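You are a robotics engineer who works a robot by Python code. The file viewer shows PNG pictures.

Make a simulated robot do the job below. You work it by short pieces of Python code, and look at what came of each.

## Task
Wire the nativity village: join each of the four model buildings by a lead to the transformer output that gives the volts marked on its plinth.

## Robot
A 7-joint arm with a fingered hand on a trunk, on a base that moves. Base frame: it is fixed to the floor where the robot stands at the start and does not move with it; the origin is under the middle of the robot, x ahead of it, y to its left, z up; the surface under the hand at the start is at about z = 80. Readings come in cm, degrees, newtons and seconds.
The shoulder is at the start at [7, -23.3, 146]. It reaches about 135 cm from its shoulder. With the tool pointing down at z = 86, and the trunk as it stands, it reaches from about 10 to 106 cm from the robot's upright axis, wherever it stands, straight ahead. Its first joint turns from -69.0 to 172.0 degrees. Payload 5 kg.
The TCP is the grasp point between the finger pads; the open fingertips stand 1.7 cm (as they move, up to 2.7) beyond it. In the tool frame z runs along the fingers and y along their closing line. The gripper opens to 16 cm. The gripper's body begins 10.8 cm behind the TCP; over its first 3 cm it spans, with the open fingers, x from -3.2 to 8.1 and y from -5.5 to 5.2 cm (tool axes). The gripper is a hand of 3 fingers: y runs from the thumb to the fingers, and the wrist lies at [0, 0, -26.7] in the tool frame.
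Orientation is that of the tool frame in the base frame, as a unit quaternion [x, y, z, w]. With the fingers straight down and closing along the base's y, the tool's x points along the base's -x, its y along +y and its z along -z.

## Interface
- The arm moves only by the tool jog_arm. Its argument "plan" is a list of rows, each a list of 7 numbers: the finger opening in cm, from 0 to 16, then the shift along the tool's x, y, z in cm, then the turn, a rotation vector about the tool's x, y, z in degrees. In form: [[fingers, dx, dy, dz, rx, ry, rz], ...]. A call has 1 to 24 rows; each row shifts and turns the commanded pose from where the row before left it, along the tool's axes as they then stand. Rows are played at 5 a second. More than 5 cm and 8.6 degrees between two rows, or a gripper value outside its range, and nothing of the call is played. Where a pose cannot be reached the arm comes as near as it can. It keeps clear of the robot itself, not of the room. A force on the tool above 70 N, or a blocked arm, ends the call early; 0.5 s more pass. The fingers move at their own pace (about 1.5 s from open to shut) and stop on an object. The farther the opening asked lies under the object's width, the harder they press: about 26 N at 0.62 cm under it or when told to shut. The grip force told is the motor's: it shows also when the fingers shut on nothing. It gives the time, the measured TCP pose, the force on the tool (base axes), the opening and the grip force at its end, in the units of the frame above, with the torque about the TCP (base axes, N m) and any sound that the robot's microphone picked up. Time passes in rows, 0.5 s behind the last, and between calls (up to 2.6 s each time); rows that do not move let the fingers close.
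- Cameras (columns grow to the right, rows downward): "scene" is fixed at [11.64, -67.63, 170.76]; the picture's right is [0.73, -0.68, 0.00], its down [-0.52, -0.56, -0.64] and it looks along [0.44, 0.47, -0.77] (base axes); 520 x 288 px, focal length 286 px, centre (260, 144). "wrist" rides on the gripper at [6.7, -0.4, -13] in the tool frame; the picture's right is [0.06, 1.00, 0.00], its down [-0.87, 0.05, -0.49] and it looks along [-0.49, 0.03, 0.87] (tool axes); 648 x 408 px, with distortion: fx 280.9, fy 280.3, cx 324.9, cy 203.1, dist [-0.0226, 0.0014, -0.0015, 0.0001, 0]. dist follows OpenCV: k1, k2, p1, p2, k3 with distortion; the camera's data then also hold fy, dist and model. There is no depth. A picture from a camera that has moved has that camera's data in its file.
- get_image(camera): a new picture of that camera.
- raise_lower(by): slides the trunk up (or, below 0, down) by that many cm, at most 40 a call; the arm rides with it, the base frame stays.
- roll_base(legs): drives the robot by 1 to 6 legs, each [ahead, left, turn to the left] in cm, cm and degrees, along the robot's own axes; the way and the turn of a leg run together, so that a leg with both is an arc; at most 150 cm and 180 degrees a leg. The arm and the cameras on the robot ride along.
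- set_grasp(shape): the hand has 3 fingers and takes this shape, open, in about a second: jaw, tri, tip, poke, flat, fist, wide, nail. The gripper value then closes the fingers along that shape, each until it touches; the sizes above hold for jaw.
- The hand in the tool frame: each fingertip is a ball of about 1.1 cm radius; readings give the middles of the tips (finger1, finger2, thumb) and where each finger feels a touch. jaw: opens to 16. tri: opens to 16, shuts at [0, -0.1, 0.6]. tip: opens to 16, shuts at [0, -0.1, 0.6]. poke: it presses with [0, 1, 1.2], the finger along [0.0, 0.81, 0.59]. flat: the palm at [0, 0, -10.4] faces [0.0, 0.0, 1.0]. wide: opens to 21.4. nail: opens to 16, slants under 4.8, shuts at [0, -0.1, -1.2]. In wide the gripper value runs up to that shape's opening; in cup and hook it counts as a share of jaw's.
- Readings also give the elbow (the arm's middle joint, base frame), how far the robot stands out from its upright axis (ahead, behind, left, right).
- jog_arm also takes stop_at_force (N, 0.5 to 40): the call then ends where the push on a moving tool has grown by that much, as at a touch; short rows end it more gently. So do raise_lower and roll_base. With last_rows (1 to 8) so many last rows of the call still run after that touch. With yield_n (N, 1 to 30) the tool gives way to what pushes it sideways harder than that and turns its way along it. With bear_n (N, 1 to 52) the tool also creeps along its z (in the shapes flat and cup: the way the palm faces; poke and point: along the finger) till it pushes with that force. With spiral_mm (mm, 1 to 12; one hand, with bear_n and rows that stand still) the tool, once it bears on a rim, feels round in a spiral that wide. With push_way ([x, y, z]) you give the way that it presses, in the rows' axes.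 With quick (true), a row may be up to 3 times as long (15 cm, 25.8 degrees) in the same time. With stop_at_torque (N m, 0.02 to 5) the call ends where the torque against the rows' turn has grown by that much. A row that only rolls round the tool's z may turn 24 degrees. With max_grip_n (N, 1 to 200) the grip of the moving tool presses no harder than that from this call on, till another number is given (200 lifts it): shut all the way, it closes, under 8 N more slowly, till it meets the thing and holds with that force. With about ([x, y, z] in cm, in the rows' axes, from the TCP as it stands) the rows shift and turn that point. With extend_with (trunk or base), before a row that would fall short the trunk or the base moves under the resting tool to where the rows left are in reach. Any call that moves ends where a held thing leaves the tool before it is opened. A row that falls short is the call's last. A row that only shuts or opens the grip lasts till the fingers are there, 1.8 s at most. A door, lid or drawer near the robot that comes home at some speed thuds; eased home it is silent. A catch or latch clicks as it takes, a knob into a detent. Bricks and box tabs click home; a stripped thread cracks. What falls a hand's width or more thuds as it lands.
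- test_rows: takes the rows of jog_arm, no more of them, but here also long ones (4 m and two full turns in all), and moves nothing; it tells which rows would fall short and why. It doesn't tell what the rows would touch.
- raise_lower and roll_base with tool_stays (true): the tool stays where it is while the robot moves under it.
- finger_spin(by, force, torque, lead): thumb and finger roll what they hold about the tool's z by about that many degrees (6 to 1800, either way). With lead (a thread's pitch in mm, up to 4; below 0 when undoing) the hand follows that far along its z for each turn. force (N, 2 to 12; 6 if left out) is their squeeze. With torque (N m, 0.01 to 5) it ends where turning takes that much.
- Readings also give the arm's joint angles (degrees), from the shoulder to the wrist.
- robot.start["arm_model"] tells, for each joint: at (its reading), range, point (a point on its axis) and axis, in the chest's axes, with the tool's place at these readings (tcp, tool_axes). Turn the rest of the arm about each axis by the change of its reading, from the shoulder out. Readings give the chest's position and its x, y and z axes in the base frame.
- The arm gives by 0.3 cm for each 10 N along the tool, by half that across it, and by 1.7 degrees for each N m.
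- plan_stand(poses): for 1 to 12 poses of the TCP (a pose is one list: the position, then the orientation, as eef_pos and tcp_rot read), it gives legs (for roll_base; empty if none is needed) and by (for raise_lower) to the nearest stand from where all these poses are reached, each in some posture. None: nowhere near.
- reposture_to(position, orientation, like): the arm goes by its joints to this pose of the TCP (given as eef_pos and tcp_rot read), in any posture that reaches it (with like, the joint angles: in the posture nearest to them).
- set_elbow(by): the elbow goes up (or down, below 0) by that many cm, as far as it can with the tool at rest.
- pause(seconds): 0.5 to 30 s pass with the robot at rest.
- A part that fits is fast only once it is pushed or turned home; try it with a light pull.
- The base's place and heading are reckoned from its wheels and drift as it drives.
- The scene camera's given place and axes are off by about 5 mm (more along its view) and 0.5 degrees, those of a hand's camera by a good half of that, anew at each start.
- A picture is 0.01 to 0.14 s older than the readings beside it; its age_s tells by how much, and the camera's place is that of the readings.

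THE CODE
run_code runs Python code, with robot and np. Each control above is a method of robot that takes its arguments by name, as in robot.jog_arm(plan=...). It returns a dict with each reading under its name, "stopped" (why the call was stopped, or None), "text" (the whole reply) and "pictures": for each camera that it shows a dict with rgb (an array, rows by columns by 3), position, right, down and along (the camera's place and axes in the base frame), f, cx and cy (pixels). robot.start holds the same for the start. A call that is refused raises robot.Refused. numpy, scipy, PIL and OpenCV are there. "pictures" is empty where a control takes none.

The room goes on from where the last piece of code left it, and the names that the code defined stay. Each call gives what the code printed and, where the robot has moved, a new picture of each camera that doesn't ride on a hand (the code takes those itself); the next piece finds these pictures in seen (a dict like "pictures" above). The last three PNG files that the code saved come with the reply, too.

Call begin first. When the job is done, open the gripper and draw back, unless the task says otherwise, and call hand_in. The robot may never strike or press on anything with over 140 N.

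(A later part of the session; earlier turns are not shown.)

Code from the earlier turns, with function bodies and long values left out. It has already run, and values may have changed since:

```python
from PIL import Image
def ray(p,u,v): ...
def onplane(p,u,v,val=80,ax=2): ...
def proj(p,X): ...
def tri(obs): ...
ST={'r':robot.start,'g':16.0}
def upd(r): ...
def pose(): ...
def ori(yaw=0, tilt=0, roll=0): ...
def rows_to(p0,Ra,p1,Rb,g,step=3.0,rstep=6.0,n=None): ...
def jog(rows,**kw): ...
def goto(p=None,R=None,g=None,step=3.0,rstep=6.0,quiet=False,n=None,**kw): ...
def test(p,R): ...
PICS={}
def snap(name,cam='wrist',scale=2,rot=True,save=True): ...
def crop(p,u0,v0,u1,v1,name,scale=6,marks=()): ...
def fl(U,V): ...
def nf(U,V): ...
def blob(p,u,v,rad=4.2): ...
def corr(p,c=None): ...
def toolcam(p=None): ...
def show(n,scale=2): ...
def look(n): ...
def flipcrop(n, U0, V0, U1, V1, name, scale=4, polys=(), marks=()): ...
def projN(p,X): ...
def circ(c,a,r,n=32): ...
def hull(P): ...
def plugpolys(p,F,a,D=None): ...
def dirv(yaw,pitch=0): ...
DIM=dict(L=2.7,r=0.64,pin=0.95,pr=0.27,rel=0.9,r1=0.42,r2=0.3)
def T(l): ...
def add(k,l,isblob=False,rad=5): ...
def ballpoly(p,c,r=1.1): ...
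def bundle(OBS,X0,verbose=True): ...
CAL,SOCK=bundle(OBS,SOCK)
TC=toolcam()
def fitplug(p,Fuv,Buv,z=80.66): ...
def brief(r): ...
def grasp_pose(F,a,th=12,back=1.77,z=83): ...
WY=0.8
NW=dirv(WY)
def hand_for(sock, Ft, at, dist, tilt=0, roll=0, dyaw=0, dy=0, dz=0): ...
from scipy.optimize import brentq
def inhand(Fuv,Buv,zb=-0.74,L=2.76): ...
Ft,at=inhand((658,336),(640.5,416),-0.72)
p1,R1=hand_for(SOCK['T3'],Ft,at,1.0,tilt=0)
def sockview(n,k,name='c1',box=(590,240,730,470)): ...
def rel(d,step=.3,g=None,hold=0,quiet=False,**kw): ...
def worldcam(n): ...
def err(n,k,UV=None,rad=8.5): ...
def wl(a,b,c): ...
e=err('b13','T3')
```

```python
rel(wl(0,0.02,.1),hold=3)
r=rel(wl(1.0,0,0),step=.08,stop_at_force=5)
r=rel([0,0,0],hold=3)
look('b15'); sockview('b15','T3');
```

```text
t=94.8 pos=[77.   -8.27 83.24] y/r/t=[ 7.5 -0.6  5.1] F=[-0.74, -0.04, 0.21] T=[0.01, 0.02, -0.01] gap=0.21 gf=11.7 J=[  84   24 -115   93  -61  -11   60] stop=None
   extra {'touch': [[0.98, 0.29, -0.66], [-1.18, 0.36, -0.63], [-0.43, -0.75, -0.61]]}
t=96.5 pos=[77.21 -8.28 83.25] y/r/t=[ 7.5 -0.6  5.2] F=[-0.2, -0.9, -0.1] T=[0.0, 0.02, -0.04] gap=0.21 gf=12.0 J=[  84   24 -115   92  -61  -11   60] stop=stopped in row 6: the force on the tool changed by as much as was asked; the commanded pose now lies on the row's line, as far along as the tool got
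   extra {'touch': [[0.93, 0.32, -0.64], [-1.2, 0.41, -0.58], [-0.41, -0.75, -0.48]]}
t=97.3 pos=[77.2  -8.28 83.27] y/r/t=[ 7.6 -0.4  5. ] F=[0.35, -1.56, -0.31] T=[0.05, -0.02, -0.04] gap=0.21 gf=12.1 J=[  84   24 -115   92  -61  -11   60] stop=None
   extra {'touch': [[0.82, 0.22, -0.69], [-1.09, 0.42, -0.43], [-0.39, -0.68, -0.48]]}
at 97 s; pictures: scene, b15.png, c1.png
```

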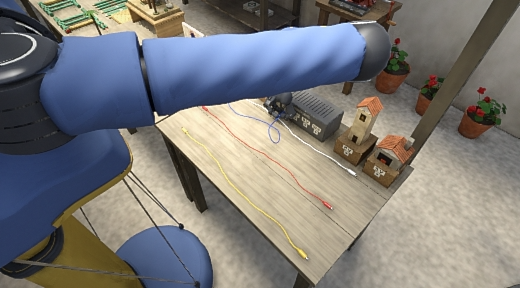

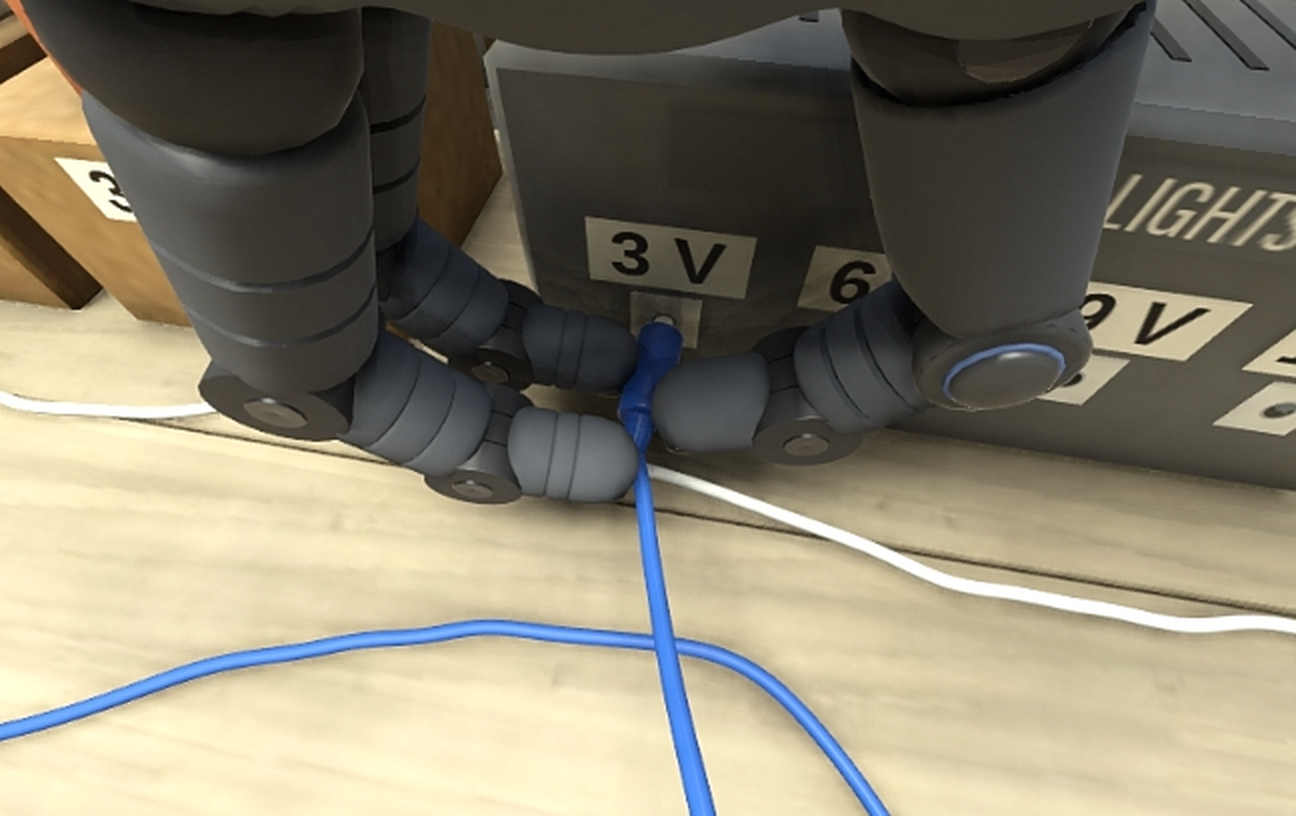

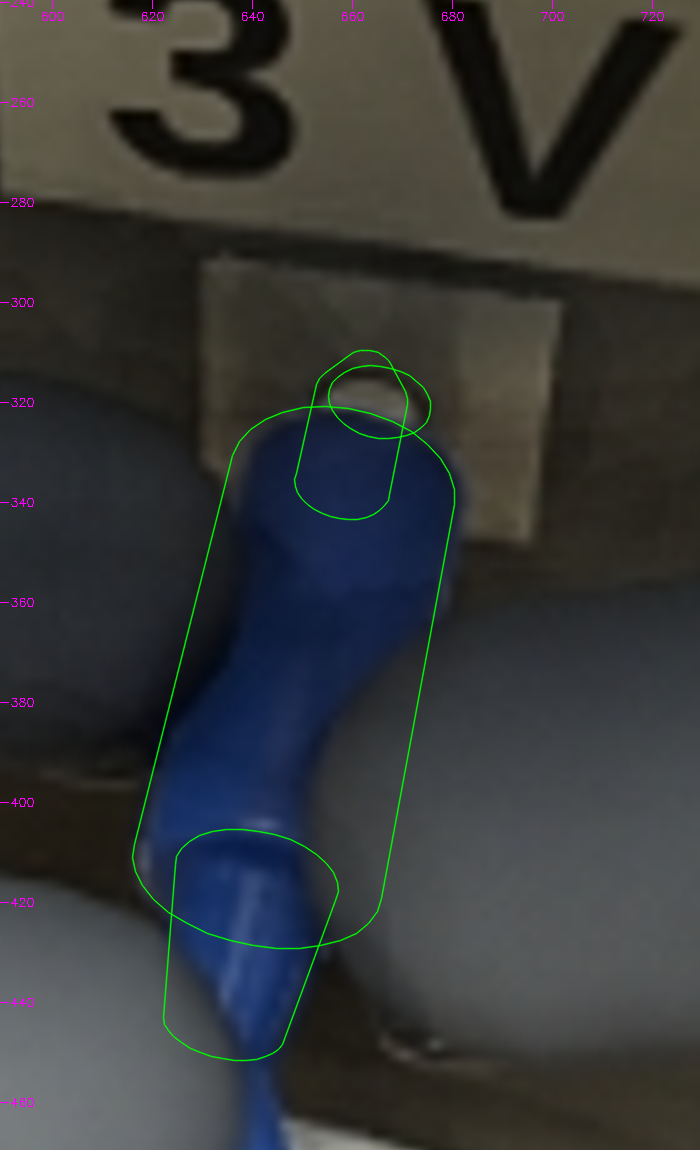

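```python
rel(wl(0,-0.05,0),hold=4,max_grip_n=18)
r=rel(wl(0.9,0,0),step=.07,stop_at_force=11)
print([l for l in r['text'].split('\n') if 'sound' in l or 'click' in l])
r=rel([0,0,0],hold=3)
look('b16'); sockview('b16','T3');
```

```text
t=98.4 pos=[77.2  -8.31 83.25] y/r/t=[ 7.8 -0.5  5.3] F=[-0.73, -1.07, 0.37] T=[-0.01, -0.02, -0.05] gap=0.09 gf=17.2 J=[  84   24 -115   92  -61  -11   60] stop=None
   extra {'touch': [[0.98, 0.28, -0.68], [-1.1, 0.39, -0.46], [-0.47, -0.63, -0.45]]}
t=100.7 pos=[77.35 -8.5  83.1 ] y/r/t=[ 7.8 -0.5  5.4] F=[-2.9, -0.3, 1.6] T=[0.0, -0.07, -0.01] gap=0.09 gf=18.1 J=[  84   24 -114   92  -61  -11   60] stop=stopped in row 9: the force on the tool changed by as much as was asked; the commanded pose now lies on the row's line, as far along as the tool got
   extra {'touch': [[1.01, 0.25, -0.63], [-1.13, 0.43, -0.47], [-0.41, -0.73, -0.48]]}
[]
t=101.5 pos=[77.3  -8.48 83.1 ] y/r/t=[ 7.8 -0.5  5.3] F=[-2.0, 0.22, 0.47] T=[-0.01, -0.03, 0.0] gap=0.08 gf=17.1 J=[  84   24 -114   92  -61  -11   60] stop=None
   extra {'touch': [[0.98, 0.34, -0.7], [-1.28, 0.39, -0.5], [-0.36, -0.74, -0.6]]}
at 102 s; pictures: scene, b16.png, c1.png
```

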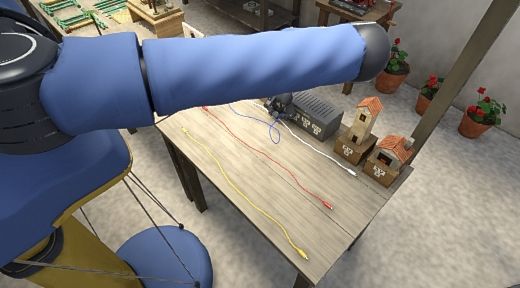

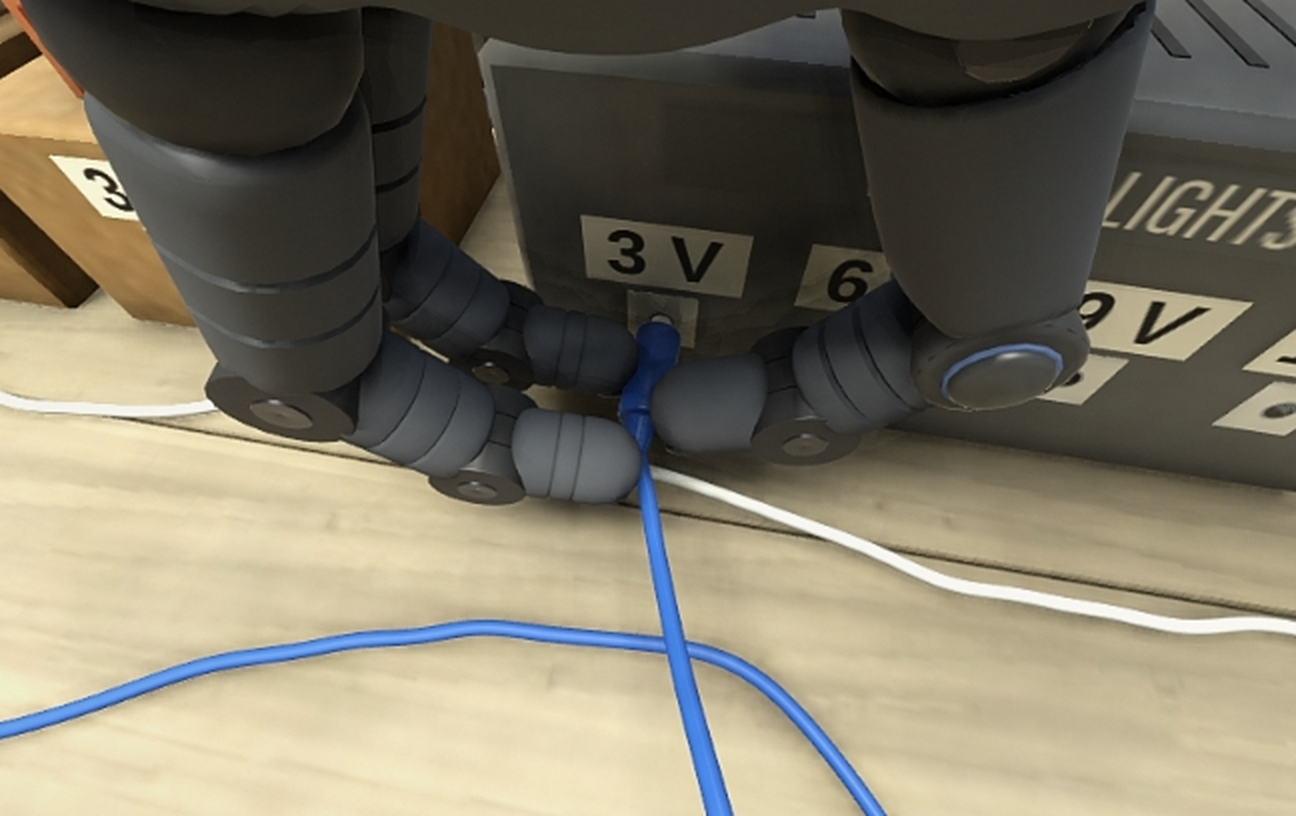

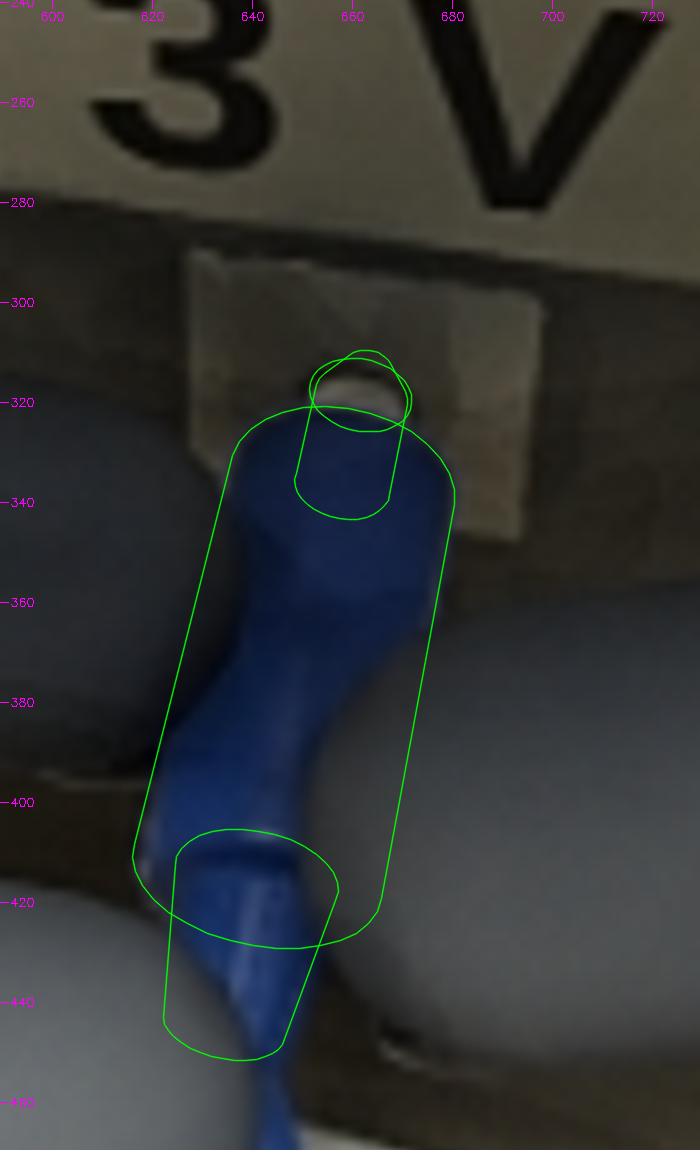

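```python
def fstep(a,b,c,hold=4,**kw):
    r=rel(wl(a,b,c),step=.1,hold=hold,quiet=True,**kw)
    print(f"step {a,b,c} pos={np.array(r['eef_pos'])} F={r.get('mean force',r['contact_force'])} T={r['wrist_torque']} gap={r['finger_gap']} gf={r['grasp_force']}",r['stopped'] or '',[l for l in r['text'].split('\n') if 'sound' in l or 'click' in l or 'hear' in l] or '')
    return r
fstep(.1,0,0);fstep(.1,0,0);fstep(.1,0,0)
look('b17'); sockview('b17','T3');
```

```text
step (0.1, 0, 0) pos=[77.31 -8.5  83.12] F=[-5.27, -0.07, -0.6] T=[-0.01, -0.02, 0.01] gap=0.07 gf=18.1  
step (0.1, 0, 0) pos=[77.33 -8.47 83.07] F=[-7.77, -1.08, 0.77] T=[0.02, -0.08, -0.05] gap=0.08 gf=18.3  
step (0.1, 0, 0) pos=[77.29 -8.33 83.02] F=[-9.96, -0.58, 1.69] T=[-0.03, -0.07, -0.01] gap=0.08 gf=18.1
at 105 s; pictures: scene, b17.png, c1.png
```

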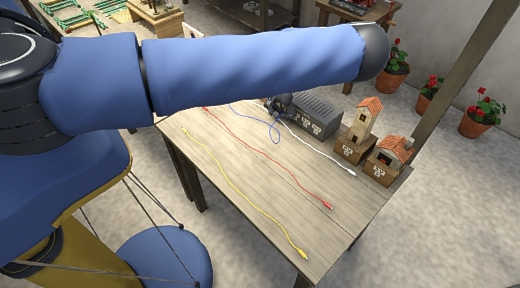

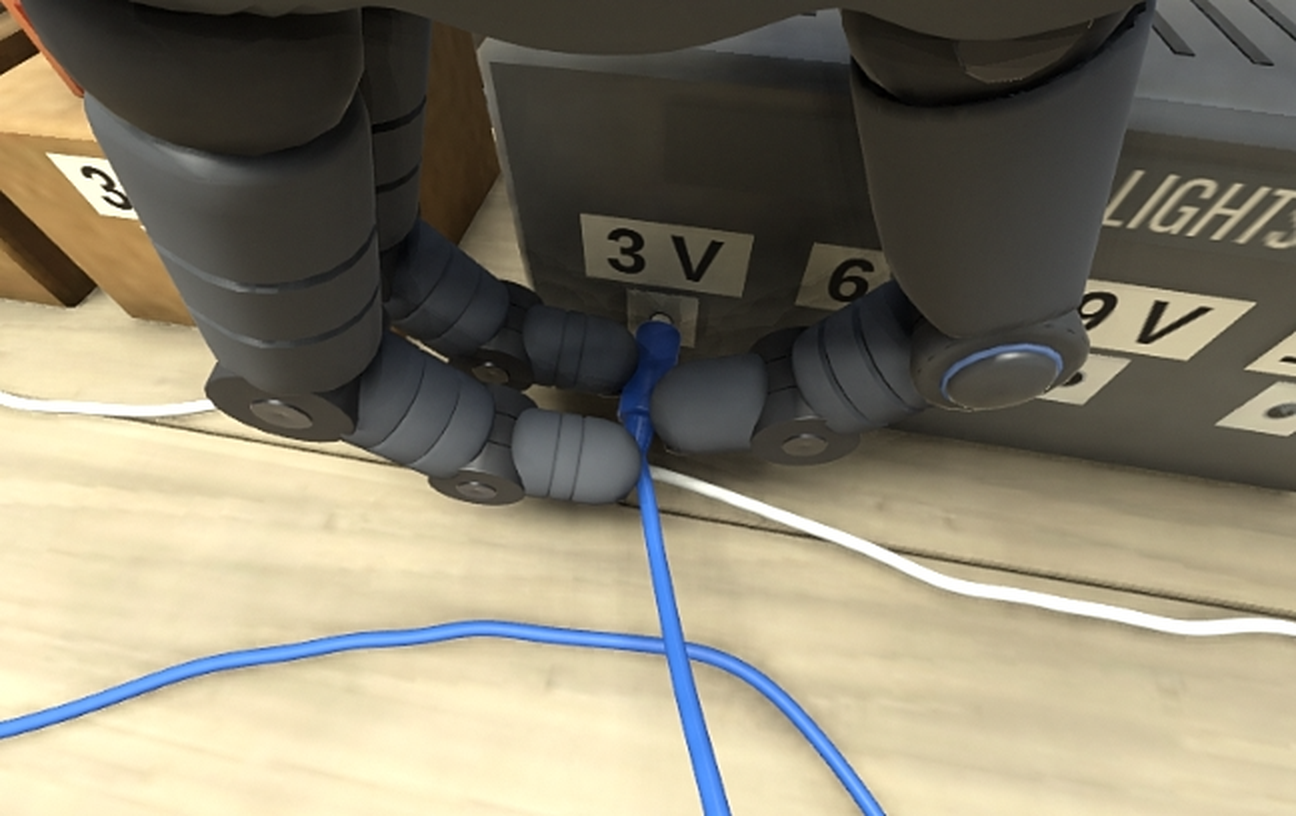

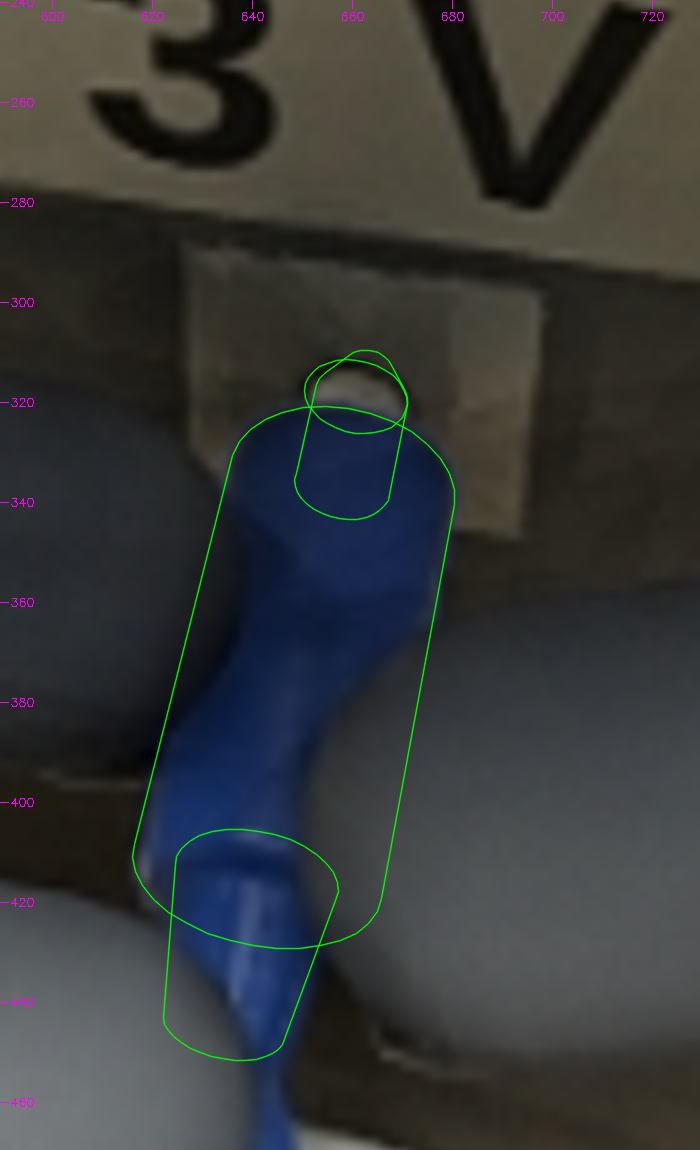

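```python
fstep(-.3,0,0);fstep(-.08,0,0)
fstep(0,0,.1);fstep(0,0,.1)
look('b18'); a1=sockview('b18','T3',None)
fstep(.1,0,0);fstep(.1,0,0);fstep(.1,0,0)
look('b19'); a2=sockview('b19','T3',None)
Image.fromarray(np.hstack([a1,a2])).save('c1.png')
```

```text
step (-0.3, 0, 0) pos=[77.23 -8.34 83.09] F=[-2.59, -1.62, -0.29] T=[0.02, 0.01, -0.05] gap=0.07 gf=17.8  
step (-0.08, 0, 0) pos=[77.22 -8.33 83.08] F=[1.27, -2.37, 0.68] T=[0.04, -0.01, -0.09] gap=0.07 gf=18.1  
step (0, 0, 0.1) pos=[77.21 -8.32 83.13] F=[1.67, -1.86, -0.34] T=[-0.03, 0.05, -0.1] gap=0.03 gf=17.7  
step (0, 0, 0.1) pos=[77.25 -8.29 83.33] F=[1.42, -1.78, -1.6] T=[0.02, 0.05, -0.1] gap=0.03 gf=18.3  
step (0.1, 0, 0) pos=[77.21 -8.43 83.27] F=[-2.36, -1.31, -2.22] T=[0.01, 0.07, -0.01] gap=0.02 gf=17.5  
step (0.1, 0, 0) pos=[77.22 -8.45 83.25] F=[-4.71, -1.24, -1.29] T=[-0.01, 0.06, -0.06] gap=0.02 gf=18.1  
step (0.1, 0, 0) pos=[77.23 -8.43 83.22] F=[-7.39, -1.56, -1.05] T=[0.0, 0.01, -0.03] gap=0.02 gf=17.8
at 113 s; pictures: scene, b18.png, b19.png, c1.png
```

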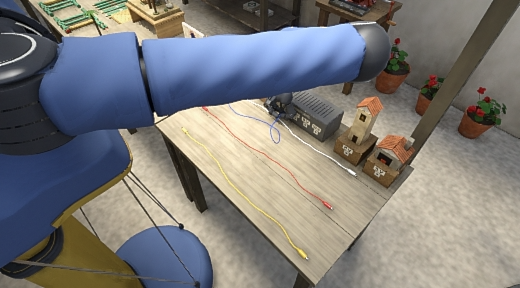

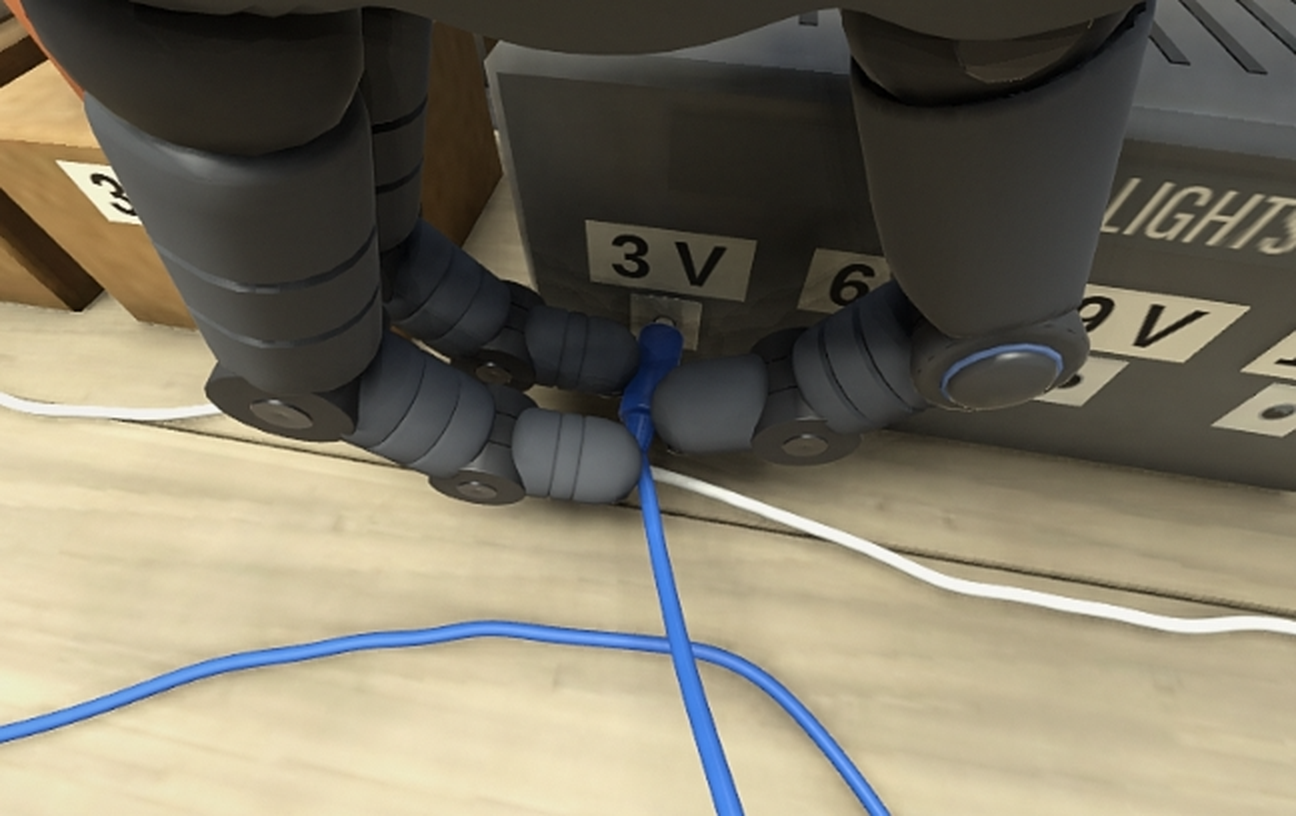

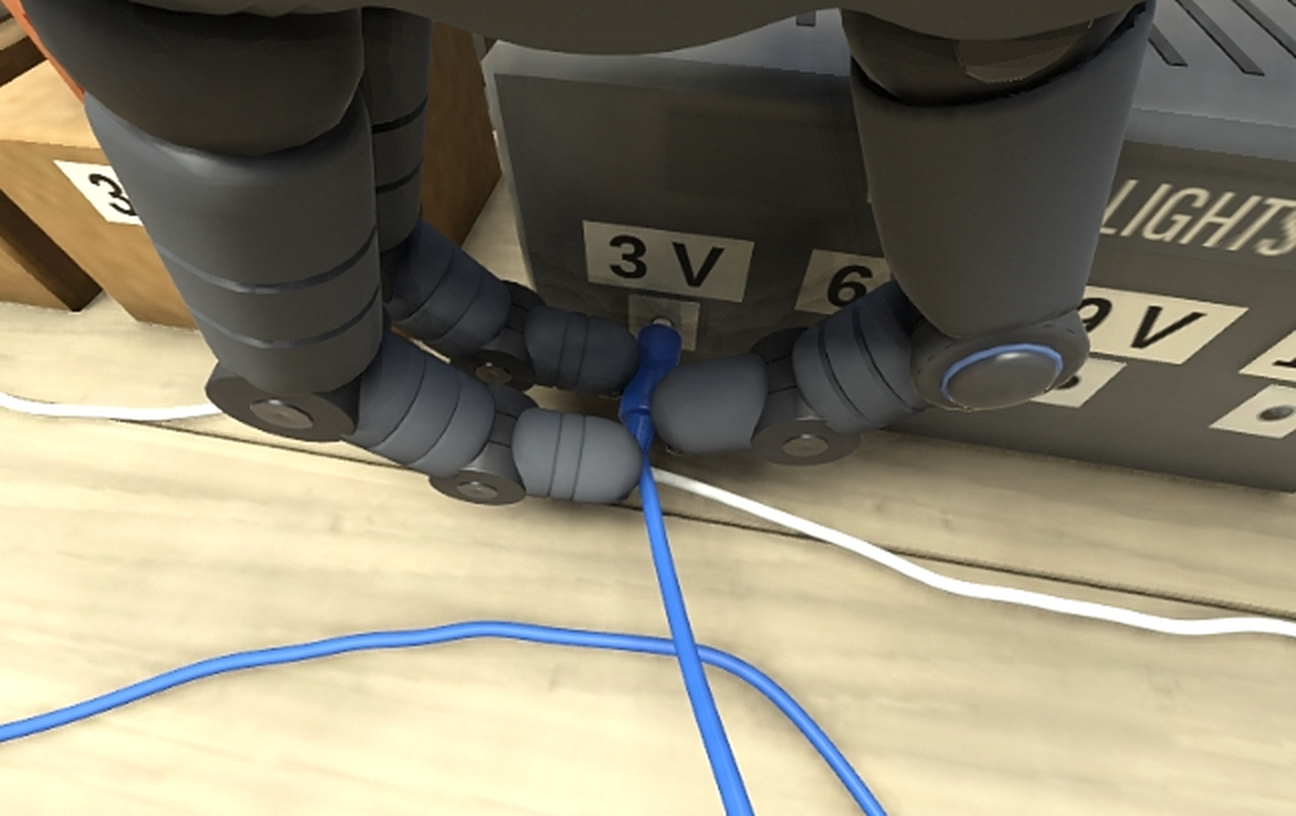

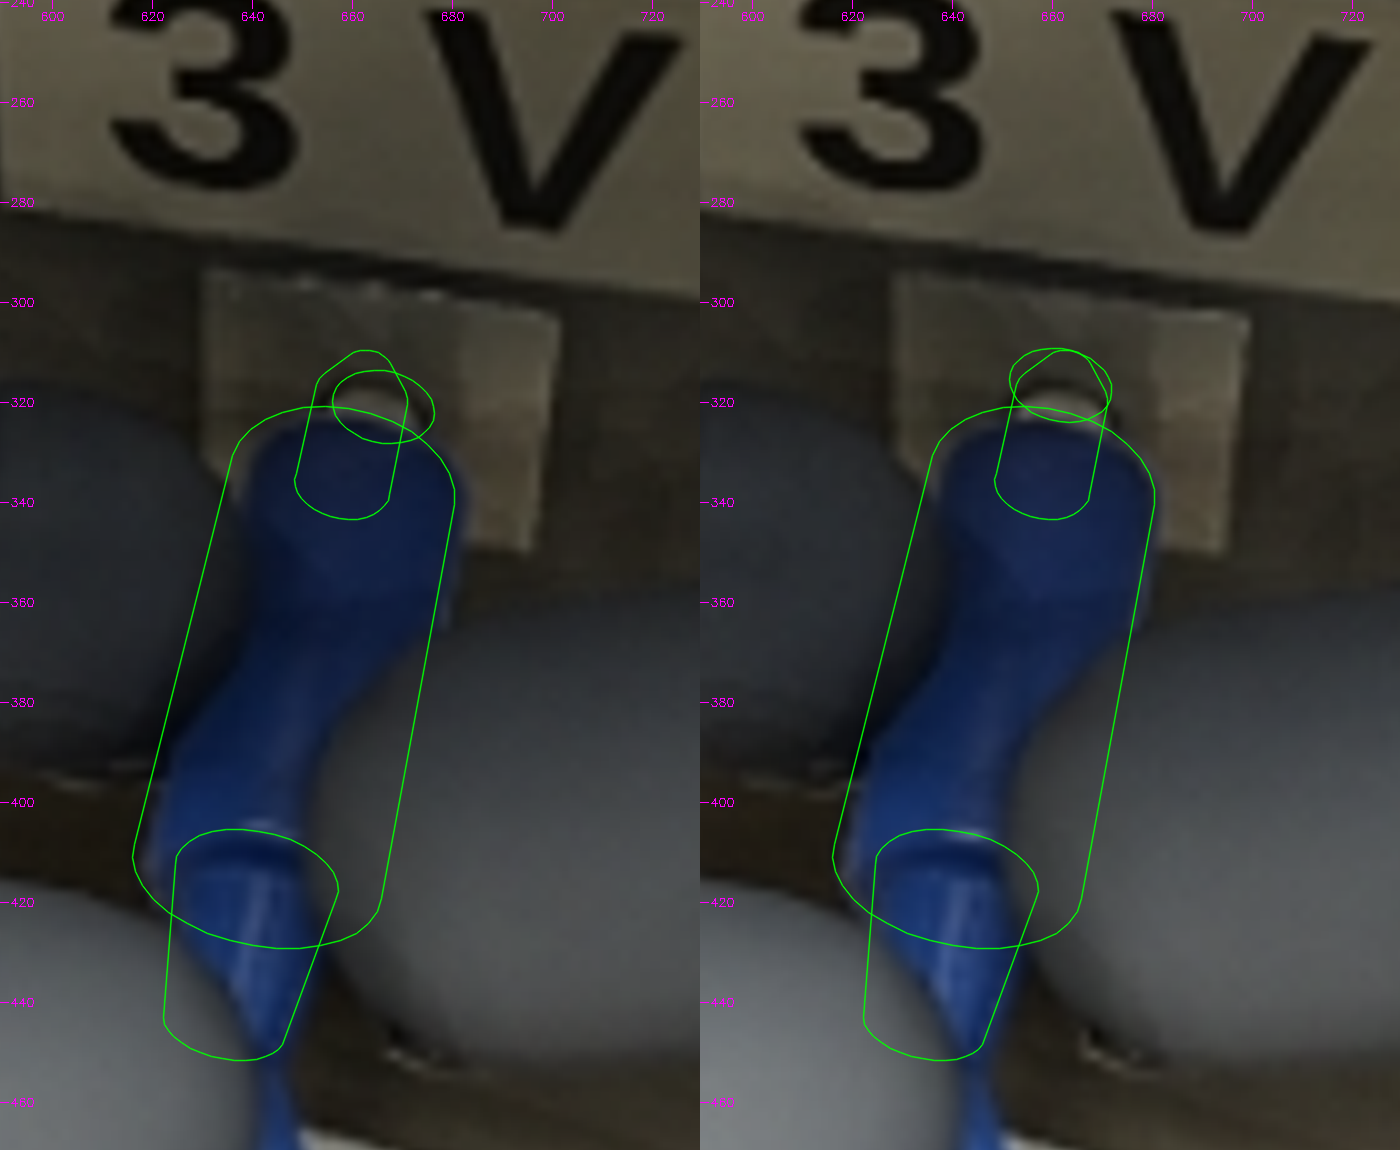

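```python
fstep(0,-.08,-.08)
for i in range(4):
    r=fstep(.1,0,0)
look('b20'); sockview('b20','T3');
```

```text
step (0, -0.08, -0.08) pos=[77.27 -8.31 83.42] F=[-7.27, 0.19, -0.98] T=[-0.01, 0.04, 0.0] gap=0.02 gf=18.0  
step (0.1, 0, 0) pos=[77.27 -8.32 83.42] F=[-7.18, -0.06, -0.56] T=[0.0, -0.03, 0.01] gap=0.02 gf=17.8  
step (0.1, 0, 0) pos=[77.47 -8.44 83.32] F=[-10.62, 0.47, -0.27] T=[0.01, -0.03, 0.07] gap=0.02 gf=17.9  
step (0.1, 0, 0) pos=[77.51 -8.42 83.31] F=[-12.3, -0.47, -0.29] T=[0.0, -0.07, 0.0] gap=0.02 gf=18.3  
step (0.1, 0, 0) pos=[77.57 -8.42 83.35] F=[-11.68, 0.31, 0.36] T=[-0.01, -0.06, 0.0] gap=0.02 gf=18.1
at 119 s; pictures: scene, b20.png, c1.png
```

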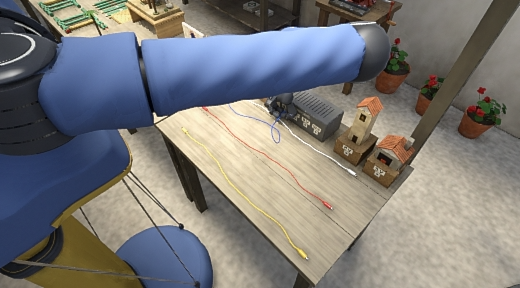

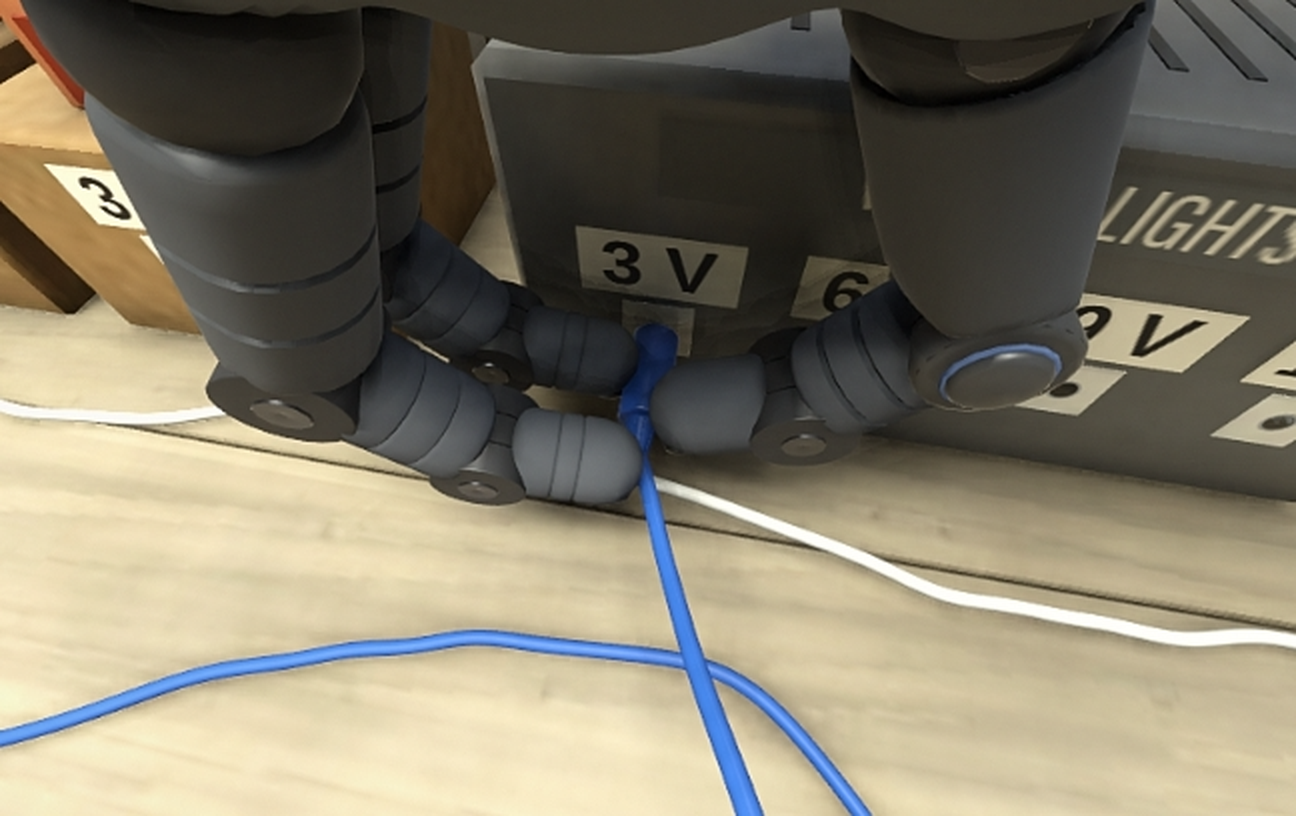

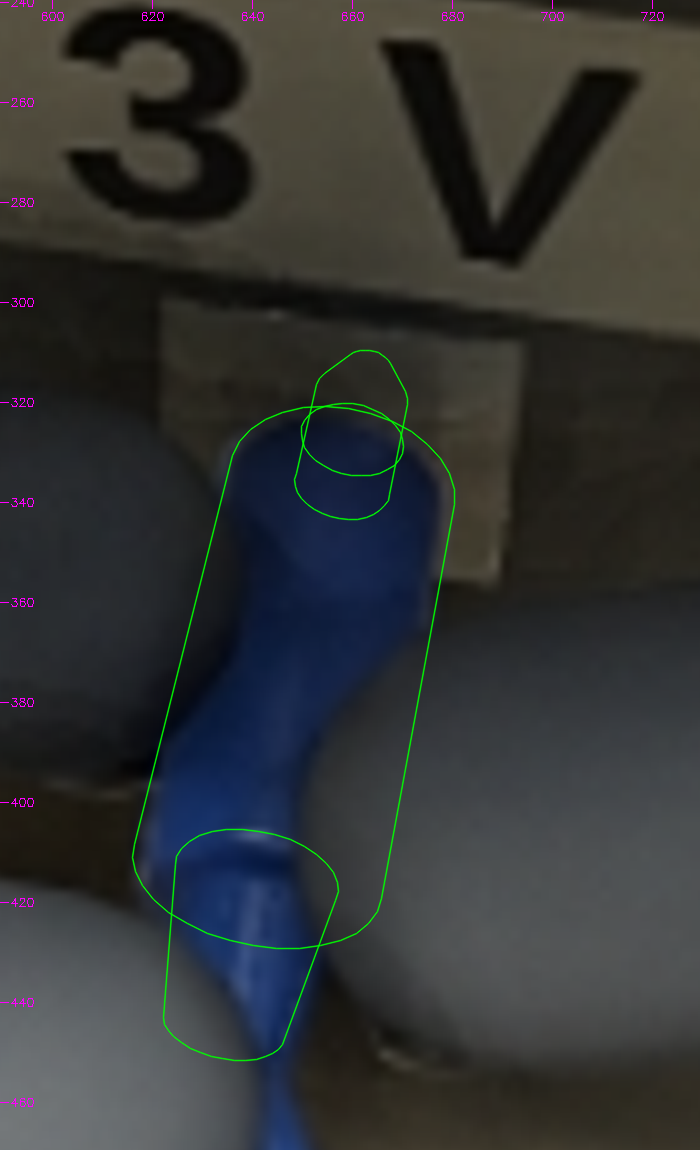

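```python
for i in range(9):
    r=fstep(.1,0,0)
    if r['mean force'][0]<-19: break
print(r['text'])
look('b21'); sockview('b21','T3');
```

```text
step (0.1, 0, 0) pos=[77.8  -8.48 83.34] F=[-10.62, -0.44, 0.31] T=[-0.02, -0.06, -0.02] gap=0.02 gf=18.2  ['heard: snap']
step (0.1, 0, 0) pos=[77.82 -8.4  83.25] F=[-11.05, -1.04, 1.22] T=[0.03, -0.11, -0.03] gap=0.02 gf=17.9  
step (0.1, 0, 0) pos=[77.82 -8.4  83.27] F=[-13.23, -1.33, 0.83] T=[0.0, -0.05, -0.05] gap=0.02 gf=18.0  
step (0.1, 0, 0) pos=[77.84 -8.39 83.28] F=[-16.44, -1.92, 1.12] T=[0.01, -0.08, -0.04] gap=0.02 gf=17.9  
step (0.1, 0, 0) pos=[77.85 -8.4  83.28] F=[-18.92, -0.85, 1.54] T=[0.04, -0.09, -0.04] gap=0.02 gf=17.2  
step (0.1, 0, 0) pos=[77.86 -8.38 83.28] F=[-21.61, -1.55, 1.95] T=[0.03, -0.11, -0.07] gap=0.02 gf=18.0  
t: 125.2
eef_pos: [77.86, -8.38, 83.28]
tcp_rot: [-0.067, 0.997, -0.004, 0.045]
contact_force: [-22.0, -0.8, 2.0]
mean force: [-21.61, -1.55, 1.95]
wrist_torque: [0.03, -0.11, -0.07]
finger_gap: 0.02
grasp_force: 18.0
shape: nail
fingertips: [[1.48, 0.82, -1.16], [-1.48, 1.08, -1.12], [0.03, -1.56, -1.33]]
touch: [[0.95, 0.19, -0.58], [-1.18, 0.42, -0.47], [-0.45, -0.8, -0.46]]
joint angles: [84.1, 23.8, -114.2, 91.0, -61.7, -10.8, 59.2]
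elbow: [59.4, -42.95, 138.67]
joints allow a turn about the tool's z of: [120.0, -240.0]
trunk travel left (down, up): [-84.6, 9.4]
robot x, y, heading: [-0.05, -0.25, -0.0]
stands out: [83.0, 28.0, 28.0, 52.8]
chest position: [0.46, -0.45, 145.58]
chest axes: [[1.0, 0.0, -0.0032], [0.0, 1.0, 0.0031], [0.0032, -0.0031, 1.0]]
at 125 s; pictures: scene, b21.png, c1.png
```

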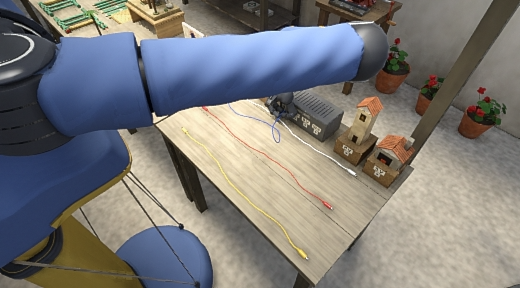

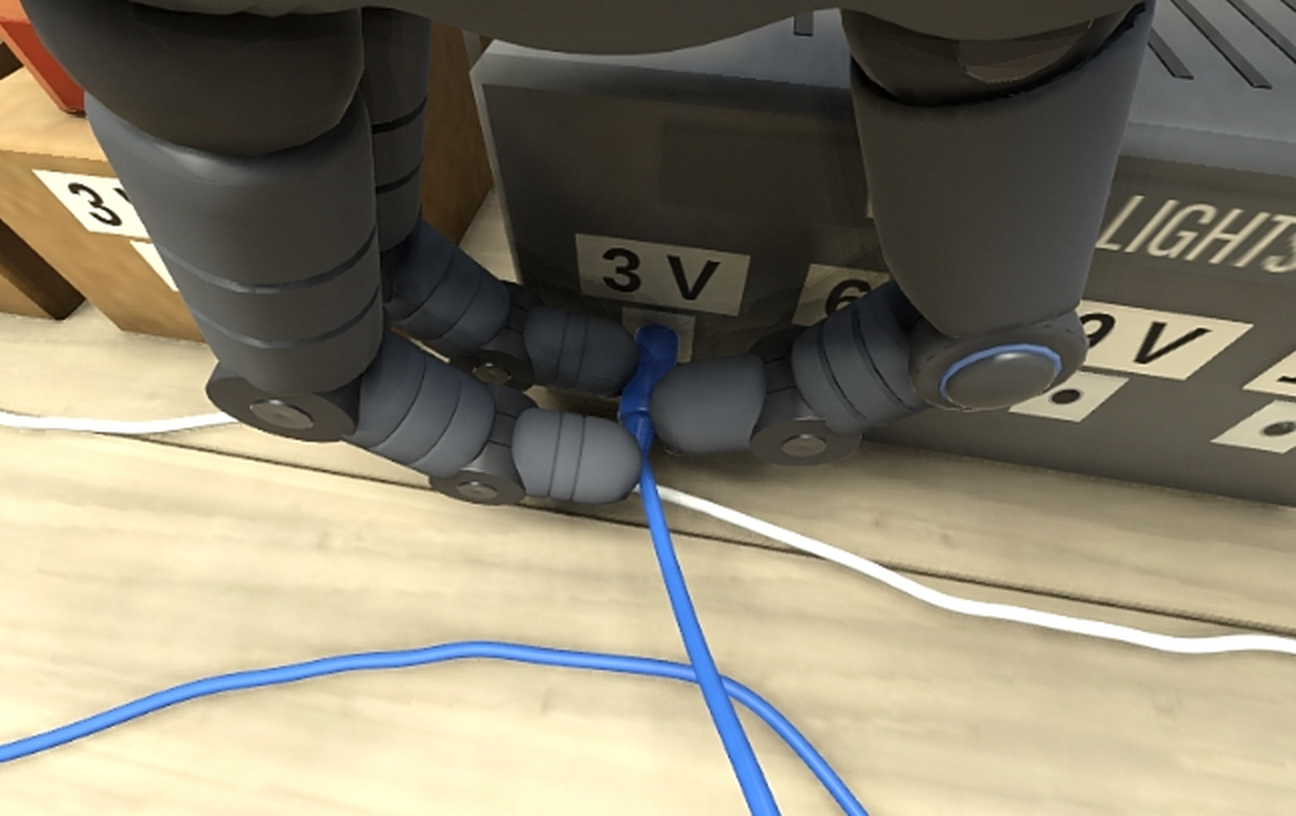

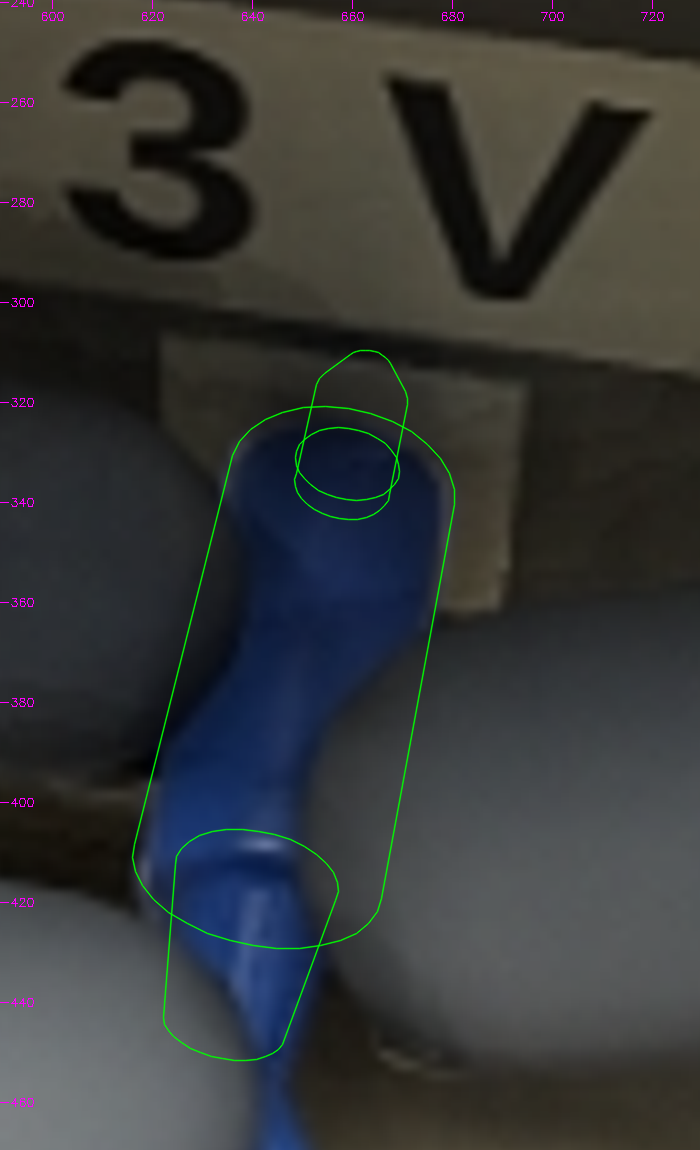

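```python
fstep(-.6,0,0); fstep(-.15,0,0); fstep(-.1,0,0)
```

```text
step (-0.6, 0, 0) pos=[77.85 -8.53 83.39] F=[-7.95, -0.5, 1.69] T=[0.0, -0.04, -0.02] gap=0.02 gf=17.7  
step (-0.15, 0, 0) pos=[77.85 -8.53 83.4 ] F=[-3.65, 0.06, 1.08] T=[0.01, -0.03, 0.0] gap=0.02 gf=18.2  
step (-0.1, 0, 0) pos=[77.84 -8.53 83.4 ] F=[-1.81, -0.14, 0.88] T=[0.0, -0.01, -0.01] gap=0.02 gf=17.8
at 130 s; pictures: scene
```

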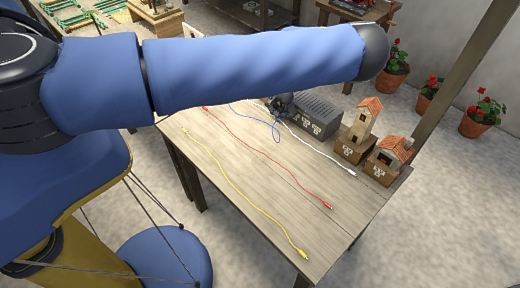

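```python
fstep(-.17,0,0); fstep(.1,0,0)
r=jog([[2.8,0,0,0,0,0,0]]*4); brief(r)
rel(wl(-.5,0,0),quiet=True)
rel(wl(-.5,0,4),step=.8)
goto([70,2,93],ori(0,10))
look('b22')
goto([67,17,92],ori(0,5),g=8)
look('b23');
```

```text
step (-0.17, 0, 0) pos=[77.81 -8.53 83.4 ] F=[4.51, -0.59, 0.3] T=[-0.01, -0.03, -0.02] gap=0.02 gf=17.9  
step (0.1, 0, 0) pos=[77.81 -8.54 83.41] F=[4.12, -0.05, 0.63] T=[0.01, 0.03, -0.01] gap=0.02 gf=18.2  
t=133.9 pos=[77.68 -8.38 83.28] y/r/t=[ 7.4 -0.8  5. ] F=[0.97, 0.1, 0.09] T=[0.01, 0.02, 0.0] gap=2.65 gf=0.1 J=[  84   24 -114   92  -62  -11   60] stop=None
t=136.2 pos=[76.37 -8.54 87.37] y/r/t=[ 7.5 -0.7  5. ] F=[-0.2, 0.5, 0.5] T=[-0.01, 0.0, -0.01] gap=2.65 gf=0.2 J=[  87   26 -113   96  -64  -10   62] stop=None
t=137.7 pos=[70.22  2.18 92.92] y/r/t=[ 0.1  0.2 10.2] F=[0.7, -0.5, -0.1] T=[0.02, -0.04, 0.01] gap=2.65 gf=0.1 J=[  89   18 -110  106  -70  -17   86] stop=None
t=139.5 pos=[67.03 17.   92.1 ] y/r/t=[-0.1 -0.3  4.9] F=[-0.8, -0.8, 0.3] T=[0.0, 0.03, 0.02] gap=8.0 gf=0.0 J=[  89    3 -110   96  -71   -8   93] stop=None
at 140 s; pictures: scene, b22.png, b23.png
```

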